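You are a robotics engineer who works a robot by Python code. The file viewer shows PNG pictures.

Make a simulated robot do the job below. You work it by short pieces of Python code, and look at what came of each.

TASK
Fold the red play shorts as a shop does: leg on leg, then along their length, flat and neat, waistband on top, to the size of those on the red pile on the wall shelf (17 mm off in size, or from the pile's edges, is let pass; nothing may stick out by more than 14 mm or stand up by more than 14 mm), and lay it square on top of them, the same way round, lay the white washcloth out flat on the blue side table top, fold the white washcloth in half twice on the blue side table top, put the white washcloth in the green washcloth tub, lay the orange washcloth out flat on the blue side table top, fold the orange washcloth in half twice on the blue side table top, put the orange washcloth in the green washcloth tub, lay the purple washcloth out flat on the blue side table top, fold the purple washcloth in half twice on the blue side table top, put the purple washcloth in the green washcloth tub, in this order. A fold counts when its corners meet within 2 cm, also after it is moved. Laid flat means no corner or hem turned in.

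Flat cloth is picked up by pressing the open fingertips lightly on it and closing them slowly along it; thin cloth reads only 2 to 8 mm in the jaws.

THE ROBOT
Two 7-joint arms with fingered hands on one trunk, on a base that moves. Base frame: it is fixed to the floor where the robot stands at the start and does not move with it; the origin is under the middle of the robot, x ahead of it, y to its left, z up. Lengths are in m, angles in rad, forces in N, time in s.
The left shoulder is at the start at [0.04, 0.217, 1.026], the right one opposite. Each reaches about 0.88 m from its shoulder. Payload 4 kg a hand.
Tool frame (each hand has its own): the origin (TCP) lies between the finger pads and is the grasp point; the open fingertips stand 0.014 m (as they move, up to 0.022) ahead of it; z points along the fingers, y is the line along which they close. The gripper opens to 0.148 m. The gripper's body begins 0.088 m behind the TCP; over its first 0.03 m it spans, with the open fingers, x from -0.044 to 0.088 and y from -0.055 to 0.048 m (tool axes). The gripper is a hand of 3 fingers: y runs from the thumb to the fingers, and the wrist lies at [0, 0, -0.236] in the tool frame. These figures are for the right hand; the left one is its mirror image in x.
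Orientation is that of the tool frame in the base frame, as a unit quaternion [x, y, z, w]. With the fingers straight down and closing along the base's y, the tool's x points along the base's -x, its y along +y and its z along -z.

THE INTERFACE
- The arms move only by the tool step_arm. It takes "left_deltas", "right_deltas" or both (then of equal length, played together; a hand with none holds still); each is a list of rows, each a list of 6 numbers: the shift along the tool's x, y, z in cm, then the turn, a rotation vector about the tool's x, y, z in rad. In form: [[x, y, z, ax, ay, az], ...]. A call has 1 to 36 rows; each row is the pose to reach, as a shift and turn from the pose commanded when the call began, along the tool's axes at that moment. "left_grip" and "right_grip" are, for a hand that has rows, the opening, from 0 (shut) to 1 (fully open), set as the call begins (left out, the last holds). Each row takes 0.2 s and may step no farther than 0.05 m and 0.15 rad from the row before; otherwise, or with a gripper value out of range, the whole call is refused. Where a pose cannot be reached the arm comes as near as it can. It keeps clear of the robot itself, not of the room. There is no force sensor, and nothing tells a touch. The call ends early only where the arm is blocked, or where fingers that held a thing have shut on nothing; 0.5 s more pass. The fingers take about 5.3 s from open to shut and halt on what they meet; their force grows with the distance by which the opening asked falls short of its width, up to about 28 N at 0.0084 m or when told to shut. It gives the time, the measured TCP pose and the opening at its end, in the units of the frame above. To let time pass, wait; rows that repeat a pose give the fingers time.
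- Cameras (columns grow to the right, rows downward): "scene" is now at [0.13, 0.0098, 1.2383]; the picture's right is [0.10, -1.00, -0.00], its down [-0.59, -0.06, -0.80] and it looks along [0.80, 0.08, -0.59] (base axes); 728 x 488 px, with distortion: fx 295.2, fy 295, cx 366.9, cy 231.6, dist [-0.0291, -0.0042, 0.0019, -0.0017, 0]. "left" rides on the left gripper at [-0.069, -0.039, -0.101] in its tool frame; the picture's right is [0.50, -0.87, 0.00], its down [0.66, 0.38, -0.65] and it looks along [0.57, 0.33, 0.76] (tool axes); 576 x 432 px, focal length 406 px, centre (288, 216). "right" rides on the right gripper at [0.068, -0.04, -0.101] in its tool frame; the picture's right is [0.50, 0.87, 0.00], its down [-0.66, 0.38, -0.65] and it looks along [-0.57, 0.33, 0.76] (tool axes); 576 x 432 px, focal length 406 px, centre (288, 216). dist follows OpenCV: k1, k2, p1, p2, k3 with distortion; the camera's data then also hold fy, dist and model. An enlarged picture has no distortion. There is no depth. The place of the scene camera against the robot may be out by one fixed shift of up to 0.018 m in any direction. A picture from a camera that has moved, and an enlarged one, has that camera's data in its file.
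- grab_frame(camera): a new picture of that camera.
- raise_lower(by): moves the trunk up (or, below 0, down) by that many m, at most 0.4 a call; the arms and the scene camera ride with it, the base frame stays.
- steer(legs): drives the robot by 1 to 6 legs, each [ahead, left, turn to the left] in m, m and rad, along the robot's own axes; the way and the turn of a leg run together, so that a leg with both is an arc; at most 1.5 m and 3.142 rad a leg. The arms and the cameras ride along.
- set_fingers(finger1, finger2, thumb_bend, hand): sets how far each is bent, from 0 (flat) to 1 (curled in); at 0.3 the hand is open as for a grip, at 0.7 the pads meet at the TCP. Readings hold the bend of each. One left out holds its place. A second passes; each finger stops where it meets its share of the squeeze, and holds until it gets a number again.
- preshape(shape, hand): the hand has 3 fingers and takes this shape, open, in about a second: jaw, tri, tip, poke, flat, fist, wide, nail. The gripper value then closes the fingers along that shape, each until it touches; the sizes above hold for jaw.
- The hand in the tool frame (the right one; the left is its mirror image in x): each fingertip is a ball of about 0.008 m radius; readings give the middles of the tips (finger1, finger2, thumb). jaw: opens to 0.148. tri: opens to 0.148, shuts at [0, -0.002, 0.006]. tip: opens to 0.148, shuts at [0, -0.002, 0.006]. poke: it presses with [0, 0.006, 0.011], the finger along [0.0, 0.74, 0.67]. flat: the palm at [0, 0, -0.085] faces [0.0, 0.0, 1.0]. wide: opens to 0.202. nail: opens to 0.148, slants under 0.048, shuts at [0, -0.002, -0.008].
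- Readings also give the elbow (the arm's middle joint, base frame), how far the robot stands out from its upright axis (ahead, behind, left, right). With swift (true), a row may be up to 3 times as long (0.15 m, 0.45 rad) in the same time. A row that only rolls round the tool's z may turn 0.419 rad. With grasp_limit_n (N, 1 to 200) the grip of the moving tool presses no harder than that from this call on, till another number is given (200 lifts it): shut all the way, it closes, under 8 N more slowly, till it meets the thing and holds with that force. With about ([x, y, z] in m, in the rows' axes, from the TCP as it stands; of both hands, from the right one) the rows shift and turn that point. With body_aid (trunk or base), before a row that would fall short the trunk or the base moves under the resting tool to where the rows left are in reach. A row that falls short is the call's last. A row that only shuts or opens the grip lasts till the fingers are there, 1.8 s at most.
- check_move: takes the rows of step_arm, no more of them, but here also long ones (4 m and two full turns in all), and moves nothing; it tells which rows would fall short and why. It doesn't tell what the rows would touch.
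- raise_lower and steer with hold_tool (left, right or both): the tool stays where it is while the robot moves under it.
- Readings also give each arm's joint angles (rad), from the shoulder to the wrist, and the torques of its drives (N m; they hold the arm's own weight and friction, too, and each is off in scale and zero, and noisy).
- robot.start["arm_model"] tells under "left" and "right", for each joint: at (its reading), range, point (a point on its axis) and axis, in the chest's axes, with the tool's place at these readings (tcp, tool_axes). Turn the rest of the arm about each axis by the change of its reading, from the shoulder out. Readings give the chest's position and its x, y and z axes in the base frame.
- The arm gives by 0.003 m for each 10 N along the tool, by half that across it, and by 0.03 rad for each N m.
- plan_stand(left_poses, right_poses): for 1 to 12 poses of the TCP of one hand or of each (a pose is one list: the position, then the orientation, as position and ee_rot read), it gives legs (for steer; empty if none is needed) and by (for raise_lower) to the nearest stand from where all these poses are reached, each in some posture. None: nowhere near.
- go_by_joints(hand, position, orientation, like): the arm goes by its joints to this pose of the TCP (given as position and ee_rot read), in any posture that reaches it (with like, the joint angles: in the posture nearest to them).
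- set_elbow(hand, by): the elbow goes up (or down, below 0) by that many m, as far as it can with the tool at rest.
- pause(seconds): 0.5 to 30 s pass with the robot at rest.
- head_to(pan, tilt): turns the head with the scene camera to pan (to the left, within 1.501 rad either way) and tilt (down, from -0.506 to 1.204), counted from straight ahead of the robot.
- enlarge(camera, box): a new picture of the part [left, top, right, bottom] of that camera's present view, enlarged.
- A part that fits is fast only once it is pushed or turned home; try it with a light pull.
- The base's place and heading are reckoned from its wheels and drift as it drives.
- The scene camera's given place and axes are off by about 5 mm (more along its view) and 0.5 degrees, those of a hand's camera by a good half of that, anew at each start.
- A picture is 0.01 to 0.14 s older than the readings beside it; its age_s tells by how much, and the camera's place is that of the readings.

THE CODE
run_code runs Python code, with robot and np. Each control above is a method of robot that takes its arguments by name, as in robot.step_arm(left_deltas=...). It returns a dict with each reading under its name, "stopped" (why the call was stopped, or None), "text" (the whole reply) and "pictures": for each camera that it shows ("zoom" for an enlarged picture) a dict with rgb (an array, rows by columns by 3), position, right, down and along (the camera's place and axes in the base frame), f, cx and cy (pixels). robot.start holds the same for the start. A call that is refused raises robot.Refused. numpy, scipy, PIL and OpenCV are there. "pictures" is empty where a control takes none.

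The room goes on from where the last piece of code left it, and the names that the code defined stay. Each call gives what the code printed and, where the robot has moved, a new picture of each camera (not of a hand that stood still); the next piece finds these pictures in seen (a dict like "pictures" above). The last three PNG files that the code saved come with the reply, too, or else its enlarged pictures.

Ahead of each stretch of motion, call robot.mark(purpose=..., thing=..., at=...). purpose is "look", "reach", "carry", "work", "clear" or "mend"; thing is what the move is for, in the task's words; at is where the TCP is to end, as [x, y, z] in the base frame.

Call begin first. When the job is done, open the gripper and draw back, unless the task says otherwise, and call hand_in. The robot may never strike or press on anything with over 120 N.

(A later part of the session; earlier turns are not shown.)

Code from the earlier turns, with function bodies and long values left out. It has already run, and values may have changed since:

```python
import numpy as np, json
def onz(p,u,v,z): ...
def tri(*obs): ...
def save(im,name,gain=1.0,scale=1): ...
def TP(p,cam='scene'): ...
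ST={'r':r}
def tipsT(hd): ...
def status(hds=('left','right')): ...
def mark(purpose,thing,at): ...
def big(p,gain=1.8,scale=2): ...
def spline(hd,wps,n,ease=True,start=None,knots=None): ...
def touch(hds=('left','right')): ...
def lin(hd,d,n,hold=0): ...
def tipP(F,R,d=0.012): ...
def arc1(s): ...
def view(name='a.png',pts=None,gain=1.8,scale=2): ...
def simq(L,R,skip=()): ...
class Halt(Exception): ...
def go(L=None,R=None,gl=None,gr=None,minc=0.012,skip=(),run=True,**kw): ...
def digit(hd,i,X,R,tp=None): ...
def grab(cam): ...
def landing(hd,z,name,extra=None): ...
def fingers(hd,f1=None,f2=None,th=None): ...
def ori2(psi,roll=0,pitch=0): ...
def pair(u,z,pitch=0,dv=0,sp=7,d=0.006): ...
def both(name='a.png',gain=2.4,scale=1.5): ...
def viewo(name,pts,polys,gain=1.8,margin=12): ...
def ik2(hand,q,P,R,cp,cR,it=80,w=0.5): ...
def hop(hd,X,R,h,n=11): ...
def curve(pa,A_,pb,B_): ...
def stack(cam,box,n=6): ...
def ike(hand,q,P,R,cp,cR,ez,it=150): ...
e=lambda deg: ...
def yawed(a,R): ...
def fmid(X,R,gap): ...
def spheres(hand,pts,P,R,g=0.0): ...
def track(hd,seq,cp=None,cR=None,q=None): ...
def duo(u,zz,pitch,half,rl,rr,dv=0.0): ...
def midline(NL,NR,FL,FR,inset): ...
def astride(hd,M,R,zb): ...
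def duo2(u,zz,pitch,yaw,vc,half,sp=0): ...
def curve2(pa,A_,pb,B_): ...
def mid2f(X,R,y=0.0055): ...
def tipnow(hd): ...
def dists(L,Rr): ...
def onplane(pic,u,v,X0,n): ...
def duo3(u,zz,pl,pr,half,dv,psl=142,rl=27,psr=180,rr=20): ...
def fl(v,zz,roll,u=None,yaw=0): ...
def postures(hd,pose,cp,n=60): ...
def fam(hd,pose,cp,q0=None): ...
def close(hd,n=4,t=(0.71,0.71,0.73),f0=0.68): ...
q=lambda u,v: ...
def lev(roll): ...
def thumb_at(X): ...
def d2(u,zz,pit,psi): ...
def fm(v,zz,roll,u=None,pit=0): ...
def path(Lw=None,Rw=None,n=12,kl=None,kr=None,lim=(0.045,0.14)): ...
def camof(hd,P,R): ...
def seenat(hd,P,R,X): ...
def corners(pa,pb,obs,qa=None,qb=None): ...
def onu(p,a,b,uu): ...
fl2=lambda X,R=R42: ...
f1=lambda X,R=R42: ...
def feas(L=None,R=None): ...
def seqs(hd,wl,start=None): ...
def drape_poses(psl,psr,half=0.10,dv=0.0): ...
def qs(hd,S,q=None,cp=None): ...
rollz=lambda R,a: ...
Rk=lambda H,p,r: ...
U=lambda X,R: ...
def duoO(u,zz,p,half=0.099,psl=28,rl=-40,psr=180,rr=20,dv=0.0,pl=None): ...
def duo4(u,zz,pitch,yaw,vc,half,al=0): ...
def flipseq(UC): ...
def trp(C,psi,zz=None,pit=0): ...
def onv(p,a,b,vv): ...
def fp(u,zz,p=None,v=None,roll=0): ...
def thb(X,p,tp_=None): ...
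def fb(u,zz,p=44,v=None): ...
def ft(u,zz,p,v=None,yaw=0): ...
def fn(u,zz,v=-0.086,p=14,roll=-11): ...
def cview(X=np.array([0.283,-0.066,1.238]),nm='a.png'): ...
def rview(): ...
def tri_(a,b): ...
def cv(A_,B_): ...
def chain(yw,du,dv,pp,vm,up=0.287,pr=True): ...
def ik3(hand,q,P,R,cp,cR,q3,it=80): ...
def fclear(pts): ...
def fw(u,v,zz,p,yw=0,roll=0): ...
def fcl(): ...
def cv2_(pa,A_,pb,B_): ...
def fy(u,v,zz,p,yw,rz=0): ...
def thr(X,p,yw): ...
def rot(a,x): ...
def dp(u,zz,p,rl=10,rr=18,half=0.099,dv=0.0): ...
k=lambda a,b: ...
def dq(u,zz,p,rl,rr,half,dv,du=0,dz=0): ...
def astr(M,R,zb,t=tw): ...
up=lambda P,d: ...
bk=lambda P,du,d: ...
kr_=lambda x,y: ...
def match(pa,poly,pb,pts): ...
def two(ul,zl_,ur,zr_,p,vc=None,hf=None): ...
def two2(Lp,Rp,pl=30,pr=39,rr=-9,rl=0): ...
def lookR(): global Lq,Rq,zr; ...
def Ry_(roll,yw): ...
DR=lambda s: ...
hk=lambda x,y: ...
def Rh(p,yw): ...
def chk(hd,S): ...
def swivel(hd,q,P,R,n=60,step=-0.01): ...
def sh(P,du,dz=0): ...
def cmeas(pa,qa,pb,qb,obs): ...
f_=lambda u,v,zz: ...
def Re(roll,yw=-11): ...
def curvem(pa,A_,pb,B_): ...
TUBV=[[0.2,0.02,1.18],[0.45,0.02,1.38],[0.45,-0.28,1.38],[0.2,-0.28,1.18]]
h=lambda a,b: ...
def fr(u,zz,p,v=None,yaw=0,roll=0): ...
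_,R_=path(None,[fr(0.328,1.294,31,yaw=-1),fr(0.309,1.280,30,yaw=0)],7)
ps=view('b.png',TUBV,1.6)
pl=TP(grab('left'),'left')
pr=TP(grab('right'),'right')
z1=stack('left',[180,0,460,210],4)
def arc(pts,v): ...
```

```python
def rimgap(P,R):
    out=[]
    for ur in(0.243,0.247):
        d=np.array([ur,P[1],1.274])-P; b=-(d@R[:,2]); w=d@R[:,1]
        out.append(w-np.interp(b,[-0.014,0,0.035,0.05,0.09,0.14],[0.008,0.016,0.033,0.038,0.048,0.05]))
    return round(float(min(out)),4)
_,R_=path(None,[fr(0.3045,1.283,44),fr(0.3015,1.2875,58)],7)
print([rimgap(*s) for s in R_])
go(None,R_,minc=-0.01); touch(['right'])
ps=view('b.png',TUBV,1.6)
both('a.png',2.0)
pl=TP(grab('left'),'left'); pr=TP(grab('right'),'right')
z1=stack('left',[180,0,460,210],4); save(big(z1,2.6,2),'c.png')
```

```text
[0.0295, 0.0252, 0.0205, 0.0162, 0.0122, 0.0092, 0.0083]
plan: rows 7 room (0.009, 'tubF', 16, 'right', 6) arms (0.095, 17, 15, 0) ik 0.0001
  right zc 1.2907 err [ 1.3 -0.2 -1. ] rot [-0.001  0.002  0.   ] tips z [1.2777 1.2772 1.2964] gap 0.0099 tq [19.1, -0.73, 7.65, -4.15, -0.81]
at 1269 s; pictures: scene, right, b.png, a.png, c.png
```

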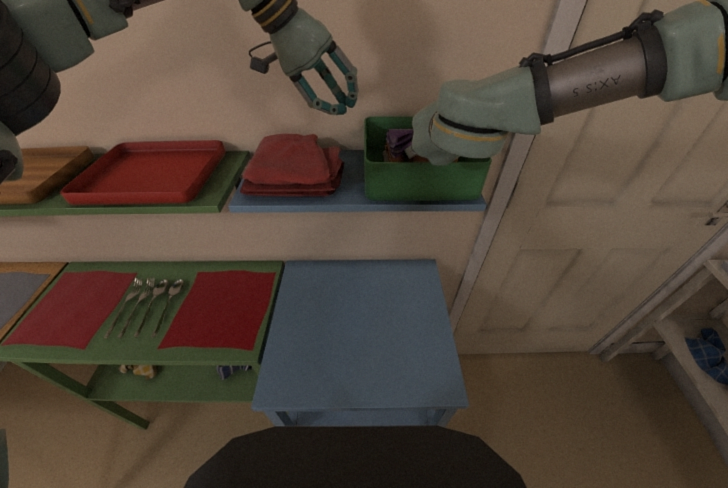

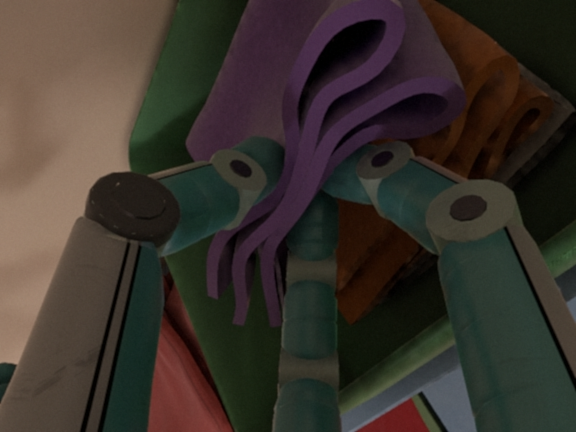

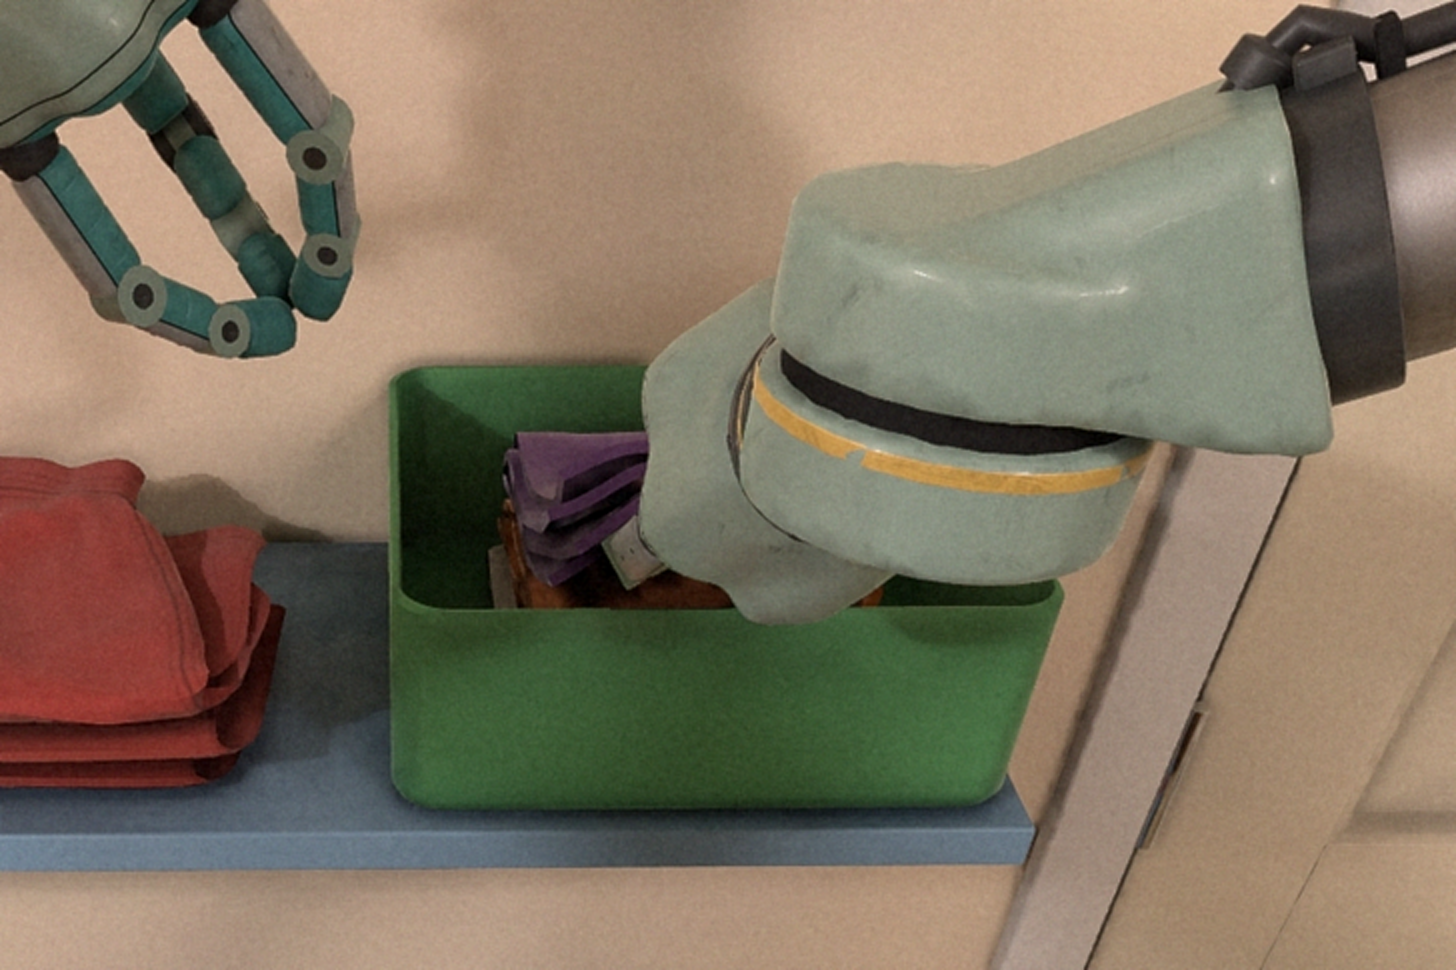

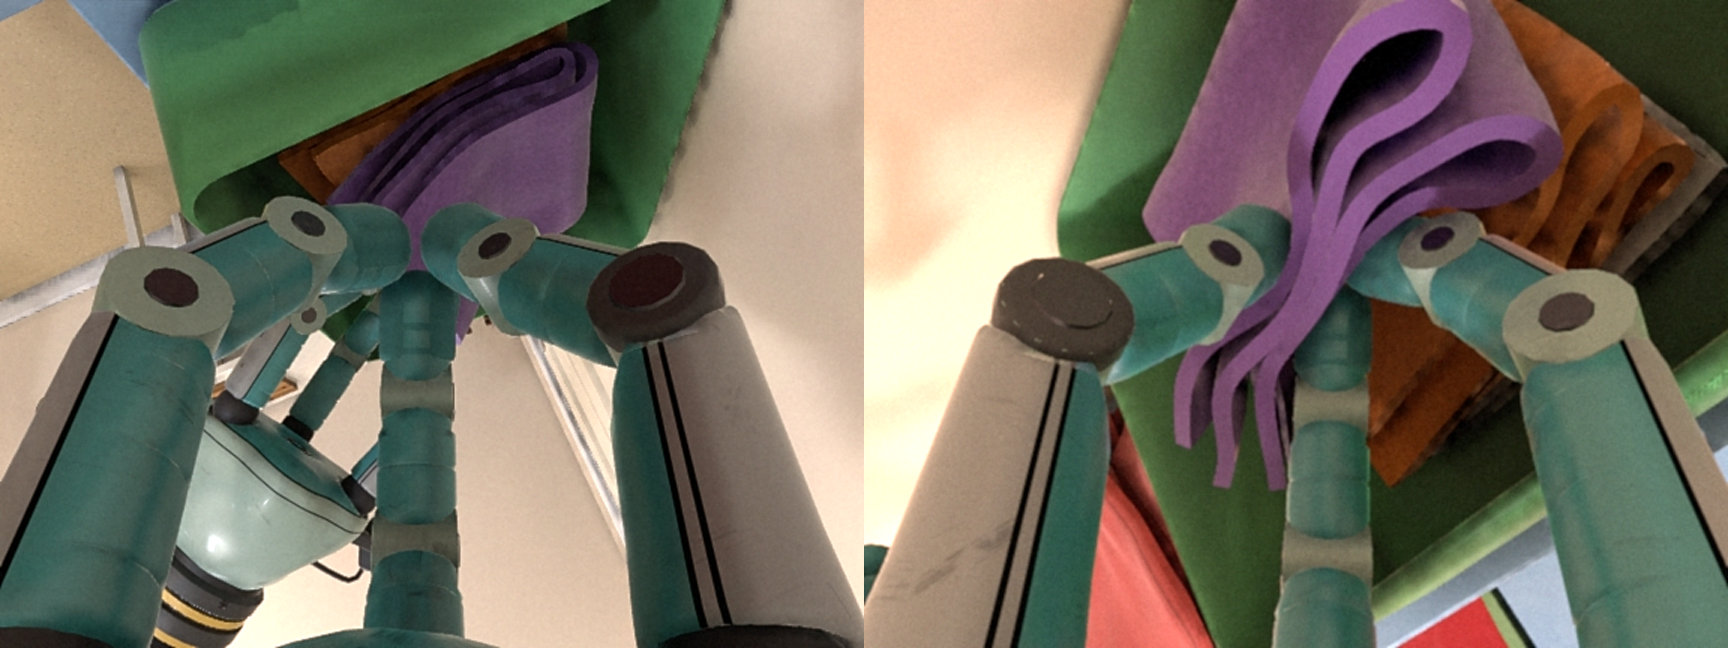

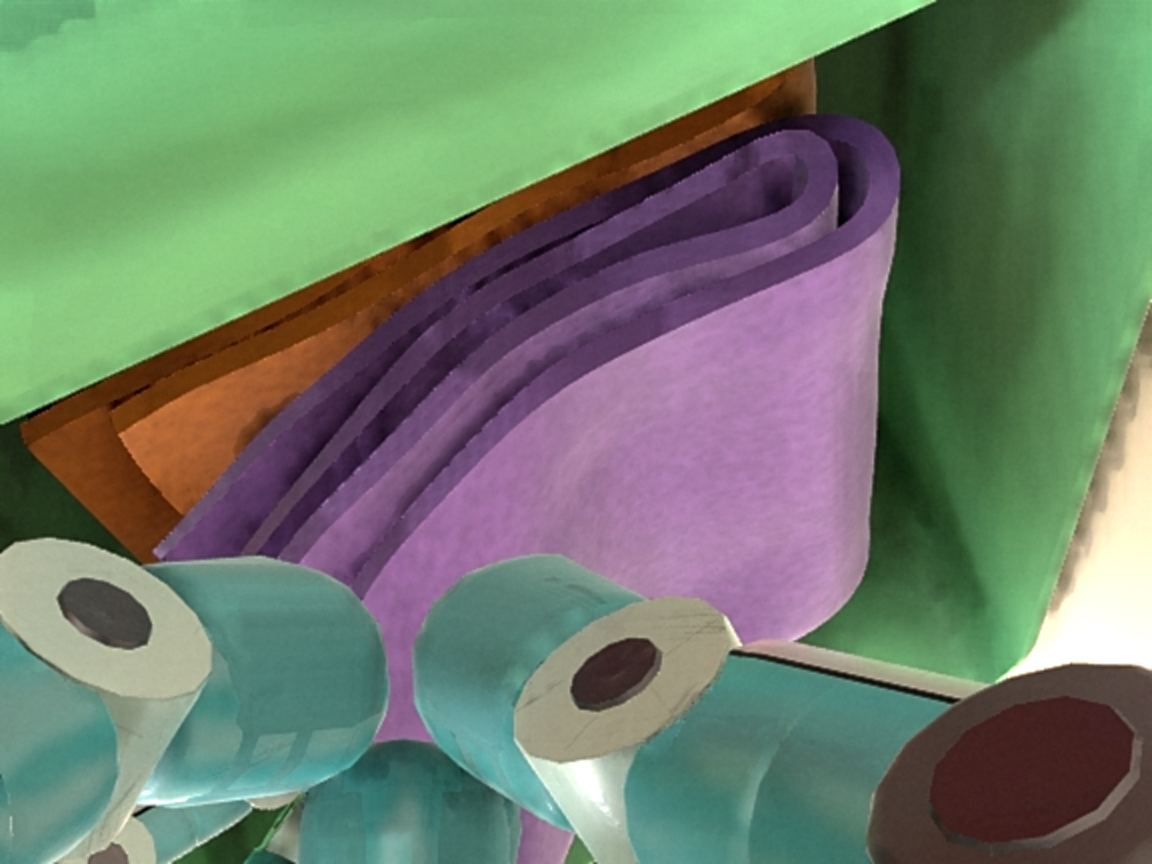

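```python
C={}
for nm,a,b in[('L4',(553,498),(1184,446)),('L3',(541,530),(1222,487)),('L2',(557,560),(1277,490)),('L1',(550,585),(1289,452))]:
    C[nm]=tri((ps,*h(*a)),(pr,*kr_(*b))); print(nm,C[nm])
print('L1 corner',tri((ps,*h(550,585)),(z1,*h(157,553))))
print('L1',arc([(640,195),(500,255),(380,335),(270,425),(157,553)],-0.069))
print('L4',arc([(885,170),(850,235),(760,272),(620,340),(500,430),(420,510),(362,590)],-0.070))
print('nose',np.round(onv(z1,*h(898,175),-0.068),4))
z2=stack('right',[180,200,340,340],4); save(big(z2,2.8,1.6),'a.png')
```

```text
L4 (array([ 0.2959, -0.0686,  1.2909]), [0.0034, 0.0034])
L3 (array([ 0.2844, -0.0642,  1.2835]), [0.0021, 0.0021])
L2 (array([ 0.2777, -0.0705,  1.2739]), [0.0005, 0.0005])
L1 (array([ 0.2878, -0.0689,  1.2601]), [0.0022, 0.0022])
L1 corner (array([ 0.2851, -0.0702,  1.2602]), [0.0008, 0.0008])
L1 ([[0.3751, 1.2377], [0.3518, 1.2373], [0.3299, 1.2419], [0.3088, 1.249], [0.2856, 1.262]], 0.0945)
L4 ([[0.4094, 1.2511], [0.3999, 1.2592], [0.3855, 1.2588], [0.3624, 1.2598], [0.3404, 1.2658], [0.3246, 1.273], [0.3121, 1.2816]], 0.1054)
nose [ 0.4098 -0.068   1.2543]
at 1269 s; pictures: a.png
```

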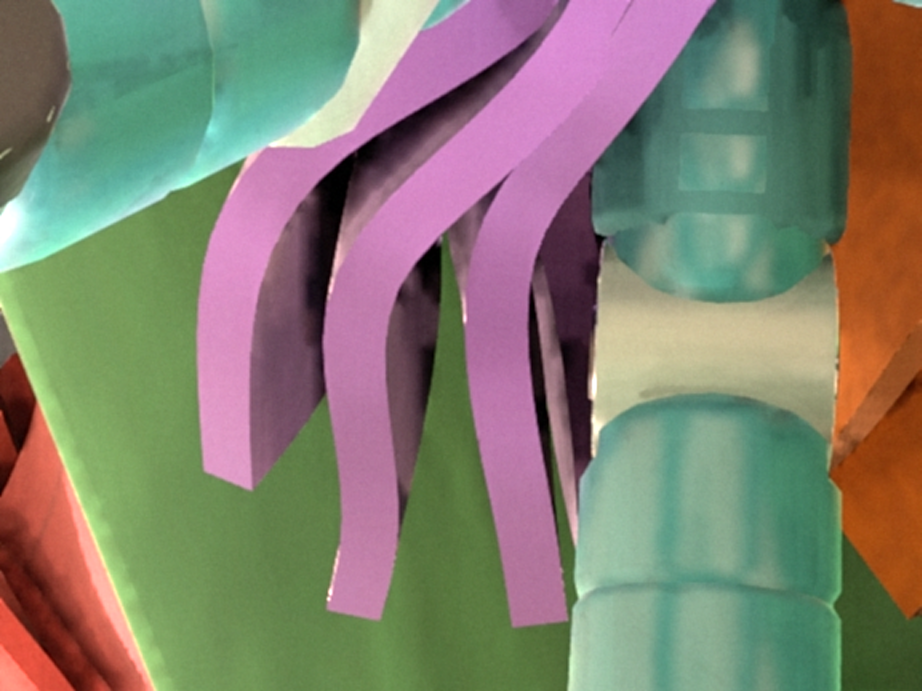

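```python
_,R_=path(None,[fr(0.3005,1.2925,67),fr(0.2995,1.2975,76)],6)
print([rimgap(*s) for s in R_])
go(None,R_,minc=-0.01); touch(['right'])
ps=view('b.png',[[0.24,0.0,1.22],[0.42,0.0,1.32],[0.42,-0.16,1.32],[0.24,-0.16,1.22]],2.2)
both('a.png',2.0)
pl=TP(grab('left'),'left'); pr=TP(grab('right'),'right')
z1=stack('left',[180,0,460,210],4); save(big(z1,2.6,2),'c.png')
```

```text
[0.0077, 0.0062, 0.0046, 0.0031, 0.0014, 0.0008]
plan: rows 6 room (0.001, 'tubF', 16, 'right', 5) arms (0.114, 17, 16, 0) ik 0.0813
Traceback (most recent call last):
  File "code580", line 3, in <module>
    go(None,R_,minc=-0.01); touch(['right'])
    ~~^^^^^^^^^^^^^^^^^^^^
  File "code35", line 24, in go
    if 'fall short' in t: raise Halt('\n'.join(l for l in t.split('\n') if 'short' in l))
                          ^^^^^^^^^^^^^^^^^^^^^^^^^^^^^^^^^^^^^^^^^^^^^^^^^^^^^^^^^^^^^^^
Halt: right hand would fall short: row 4, 5, 6 (row 4: joint 5 at its end (1 is at the shoulder); short by 0.002 m and 0.07 rad; another posture of the arm reaches the last pose; with body_aid the robot looks for a place from which the rows are in reach)
at 1269 s; pictures: scene
```

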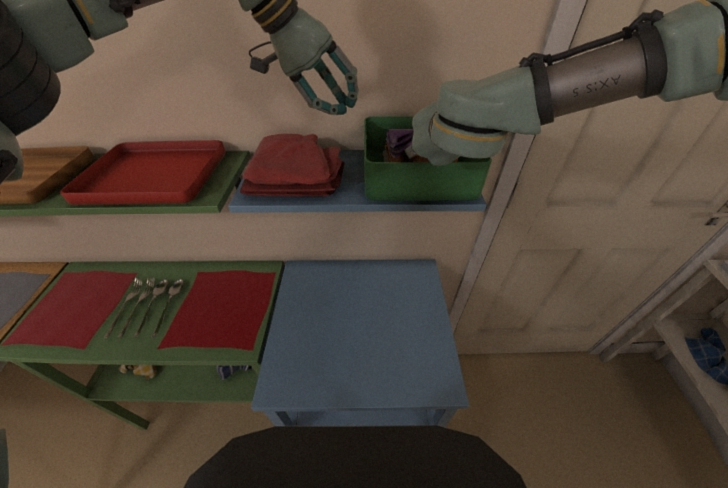

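```python
status(('right',))
am=robot.start['arm_model']['right']; print([ (j['range']) for j in am['joints']] if 'joints' in am else am.keys())
for p_,z_,yw,rl in [(66,1.294,0,0),(68,1.296,0,0),(70,1.297,0,0),(72,1.299,-5,0),(72,1.299,5,0),(75,1.301,-8,0),(75,1.301,8,0)]:
    S=spline('right',[fr(0.300,z_,p_,yaw=yw,roll=rl)],6); print(p_,yw,rimgap(*S[-1]),chk('right',S)[:70],np.round(qs('right',S)[-1],2))
```

```text
right tcp [ 0.2977 -0.1272  1.2897] err mm [ 1.3 -0.2 -1. ] rot 0.003 gap 0.0099 bend [0.66, 0.68, 0.69] 
   q [2.267, 0.443, -2.224, 1.997, -2.587, 1.22, 1.506] elb [-0.02  -0.354  1.535] (0.009, 'tubF', 16)
t 1268.7 chest z 1.3298 robot [-0.3381 -0.0004 -0.003 ] stopped None
dict_keys(['at', 'range', 'point', 'axis', 'slides', 'tcp', 'tool_axes'])
66 0 0.0072 ok [ 2.27  0.42 -2.29  2.07 -2.83  1.3   1.68  0.  ]
68 0 0.0073 ok [ 2.38  0.3  -2.48  2.09 -2.83  1.2   1.93  0.01]
70 0 0.0064 ok [ 2.4   0.25 -2.54  2.1  -2.83  1.2   2.04  0.03]
72 -5 0.0066 ok [ 2.4   0.17 -2.54  2.09 -2.83  1.31  2.08  0.02]
72 5 0.0066 row 5, 6 (row 5: joint 5 at its end (1 is at the shoulder); short by 0 [ 2.39  0.31 -2.54  2.14 -2.83  1.19  2.05  0.08]
75 -8 0.0055 ok [ 2.39  0.11 -2.54  2.09 -2.83  1.41  2.11  0.03]
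75 8 0.0055 row 4, 5, 6 (row 4: joint 5 at its end (1 is at the shoulder); short b [ 2.38  0.34 -2.54  2.19 -2.83  1.24  2.08  0.13]
at 1269 s; pictures: scene
```

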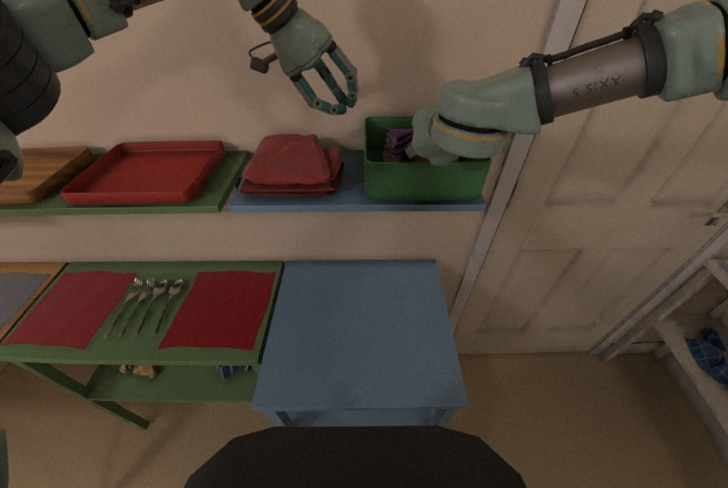

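```python
_,R_=path(None,[fr(0.2995,1.2955,68,yaw=-1)],5)
print([rimgap(*s) for s in R_])
go(None,R_,minc=-0.01); touch(['right']); status(('right',))
ps=view('b.png',[[0.24,0.0,1.22],[0.42,0.0,1.32],[0.42,-0.16,1.32],[0.24,-0.16,1.22]],2.2)
both('a.png',2.0)
pl=TP(grab('left'),'left'); pr=TP(grab('right'),'right')
z1=stack('left',[180,0,460,210],4); save(big(z1,2.6,2),'c.png')
```

```text
[0.0081, 0.0077, 0.0073, 0.0069, 0.0068]
plan: rows 5 room (0.008, 'tubF', 16, 'right', 2) arms (0.113, 17, 16, 0) ik 0.0111
  right zc 1.2977 err [ 1.9 -0.6 -1.2] rot [-0.001  0.004  0.003] tips z [1.2849 1.2843 1.3054] gap 0.0099 tq [18.69, 0.22, 6.6, -5.05, -0.58]
right tcp [ 0.2958 -0.1275  1.2965] err mm [ 1.9 -0.6 -1.2] rot 0.005 gap 0.0099 bend [0.66, 0.68, 0.69] 
   q [2.358, 0.323, -2.436, 2.093, -2.864, 1.251, 1.876] elb [-0.028 -0.316  1.564] (0.006, 'tubF', 16)
t 1270.6 chest z 1.3295 robot [-0.3381 -0.0004 -0.003 ] stopped None
at 1271 s; pictures: scene, right, b.png, a.png, c.png
```

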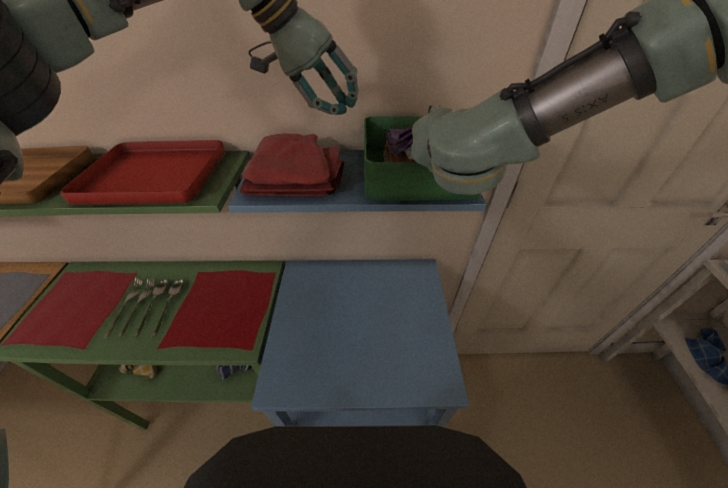

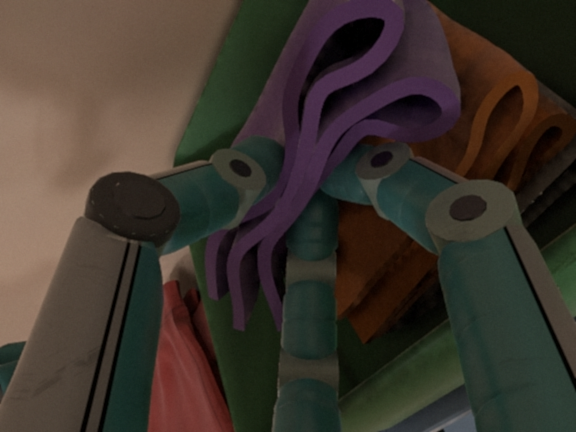

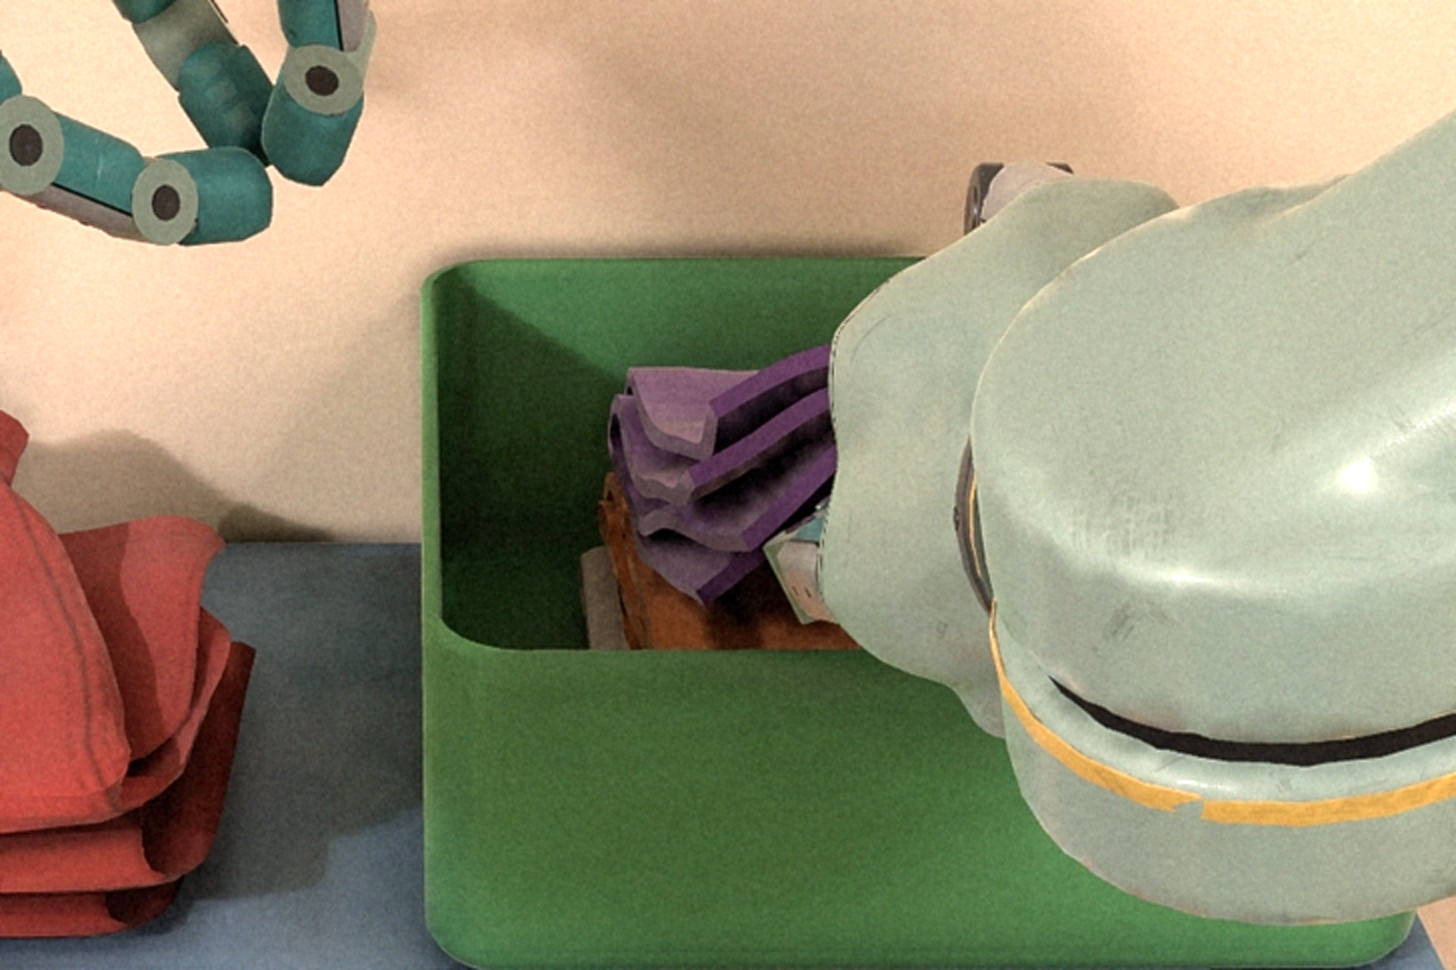

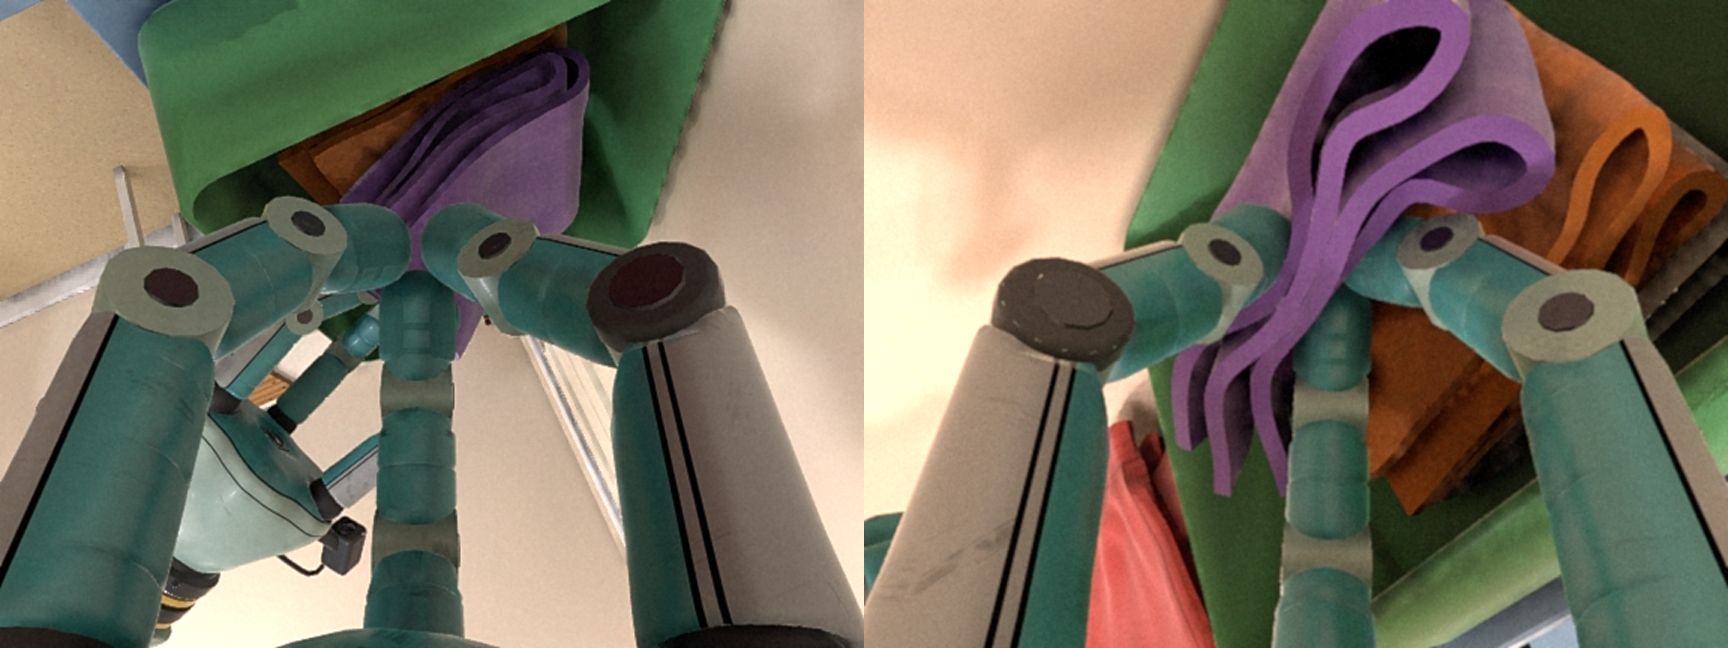

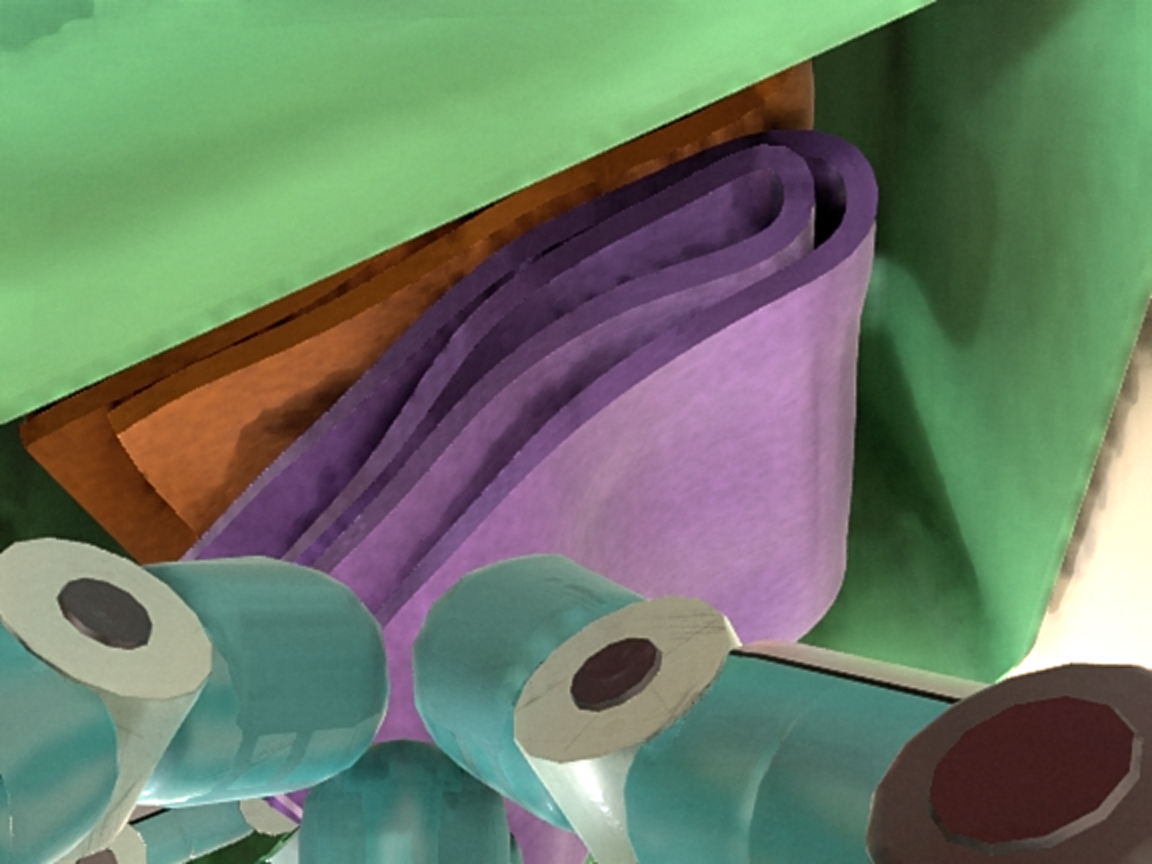

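```python
mark('clear','purple washcloth',[0.25,-0.127,1.32])
fingers('right',0.675,0.685,0.57); print(ST['r']['right_finger_gap'],ST['r']['right_bend']); print(tipsT('right'))
CV=[[0.24,0.0,1.22],[0.42,0.0,1.32],[0.42,-0.16,1.32],[0.24,-0.16,1.22]]
ps=view('b.png',CV,2.2)
both('a.png',2.0)
pl=TP(grab('left'),'left'); pr=TP(grab('right'),'right')
z1=stack('left',[180,0,460,210],4); save(big(z1,2.6,2),'c.png')
```

```text
0.0275 [0.67, 0.68, 0.56]
[[ 0.2983 -0.1393  1.2878]
 [ 0.2986 -0.1179  1.2884]
 [ 0.3141 -0.1272  1.3258]]
at 1272 s; pictures: scene, right, b.png, a.png, c.png
```

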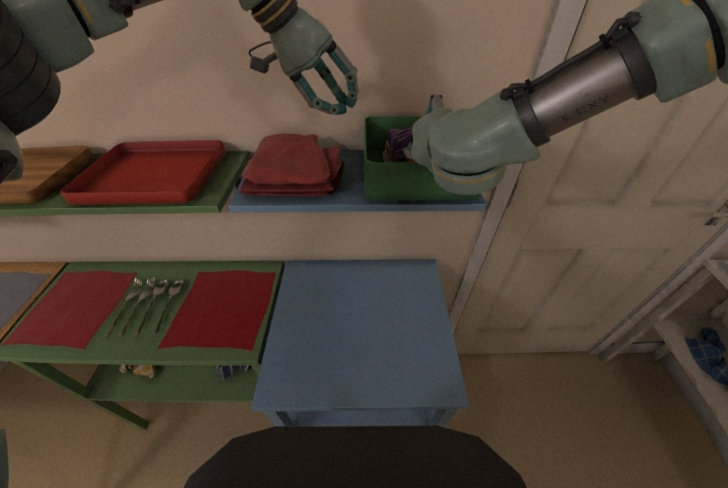

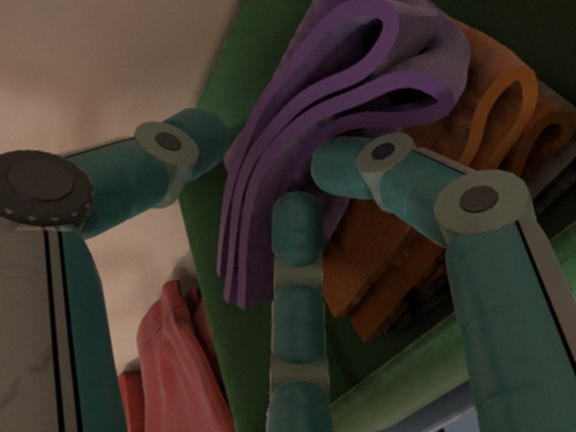

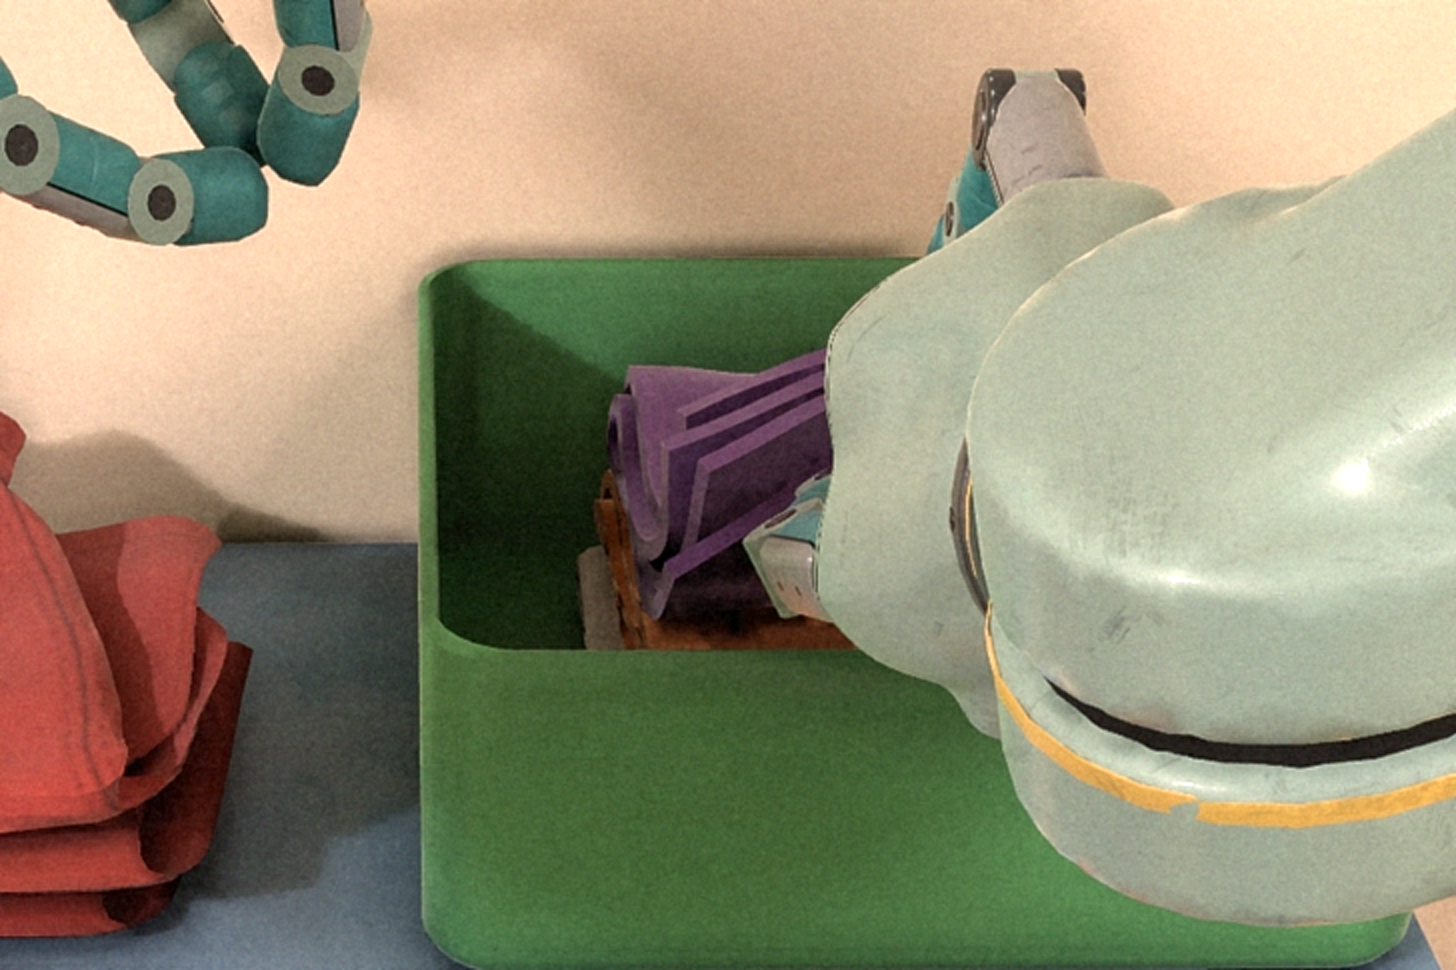

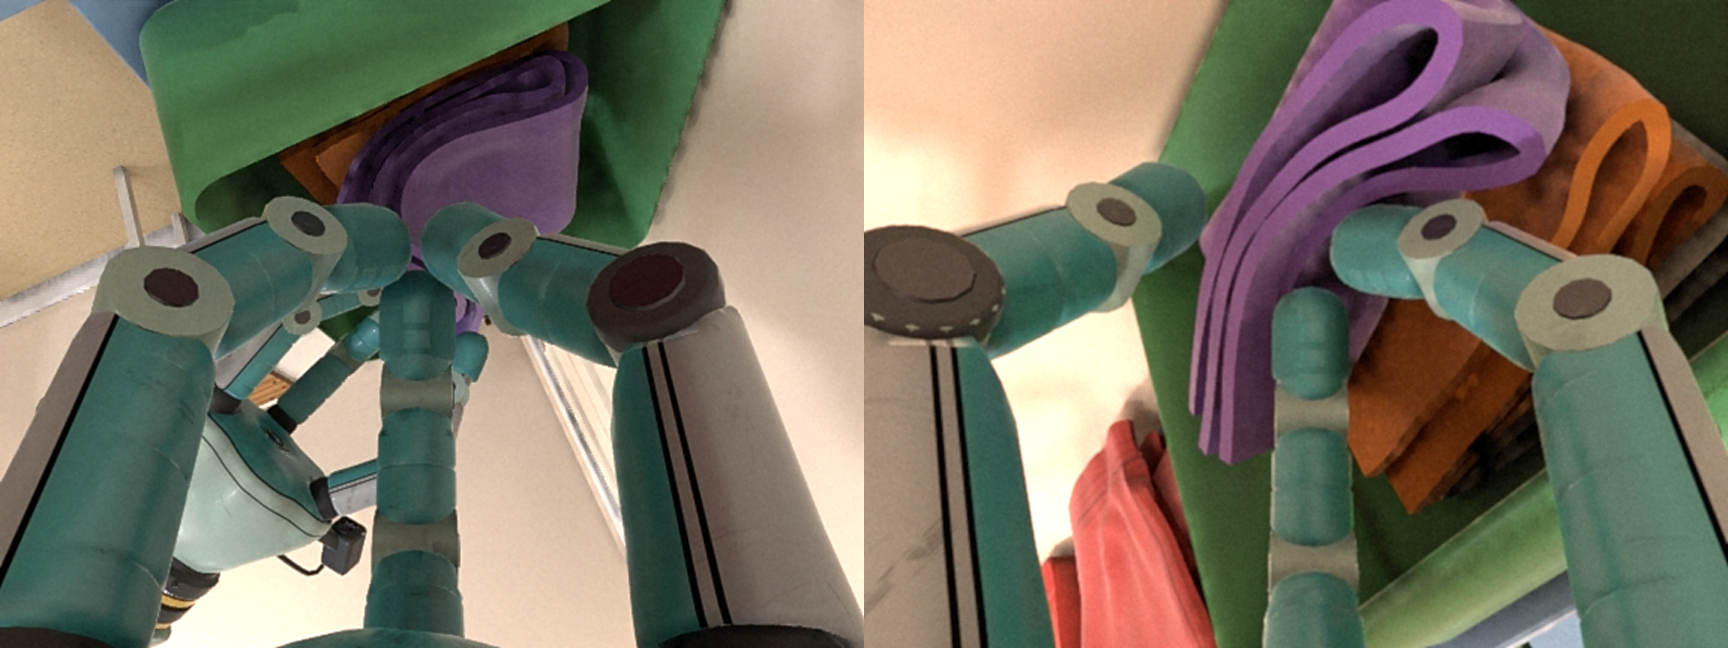

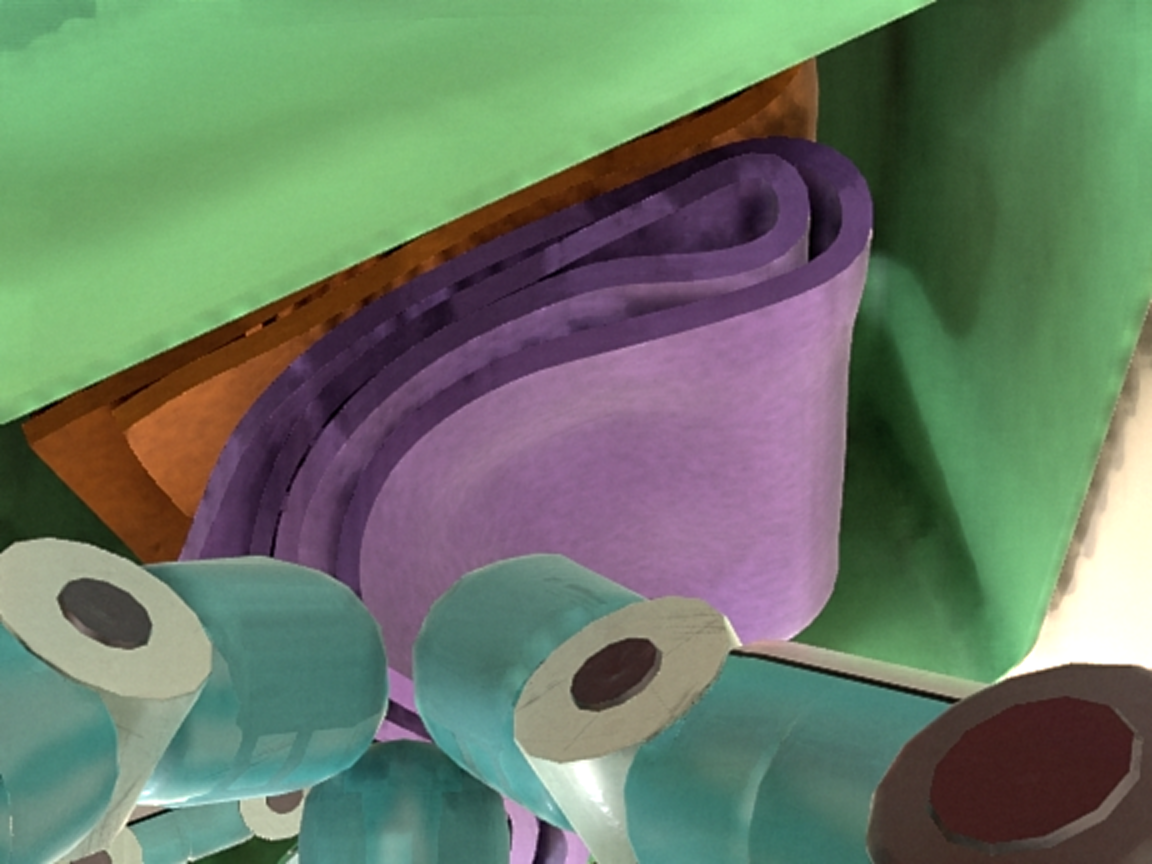

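```python
fingers('right',None,None,0.45)
_,R_=path(None,[fr(0.288,1.290,52),fr(0.276,1.287,36),fr(0.267,1.292,27)],11)
print([rimgap(*s) for s in R_])
assert min(rimgap(*s) for s in R_)>0.002
go(None,R_,minc=-0.01); touch(['right']); print(tipsT('right'))
ps=view('b.png',CV,2.2)
both('a.png',2.0)
pl=TP(grab('left'),'left'); pr=TP(grab('right'),'right')
z1=stack('left',[160,0,440,210],4); save(big(z1,2.6,2),'c.png')
```

```text
[0.0075, 0.0094, 0.0115, 0.0132, 0.0144, 0.0151, 0.0152, 0.0149, 0.0158, 0.0171, 0.0174]
plan: rows 11 room (0.008, 'tubF', 16, 'right', 0) arms (0.111, 17, 15, 8) ik 0.0001
  right zc 1.2973 err [ 1.5  0.1 -0.7] rot [-0.004  0.003  0.001] tips z [1.2883 1.2887 1.3158] gap 0.0471 tq [19.16, -0.6, 7.81, -6.09, -0.2]
[[ 0.2622 -0.1385  1.2883]
 [ 0.2626 -0.1171  1.2887]
 [ 0.3168 -0.1266  1.3158]]
at 1276 s; pictures: scene, right, b.png, a.png, c.png
```

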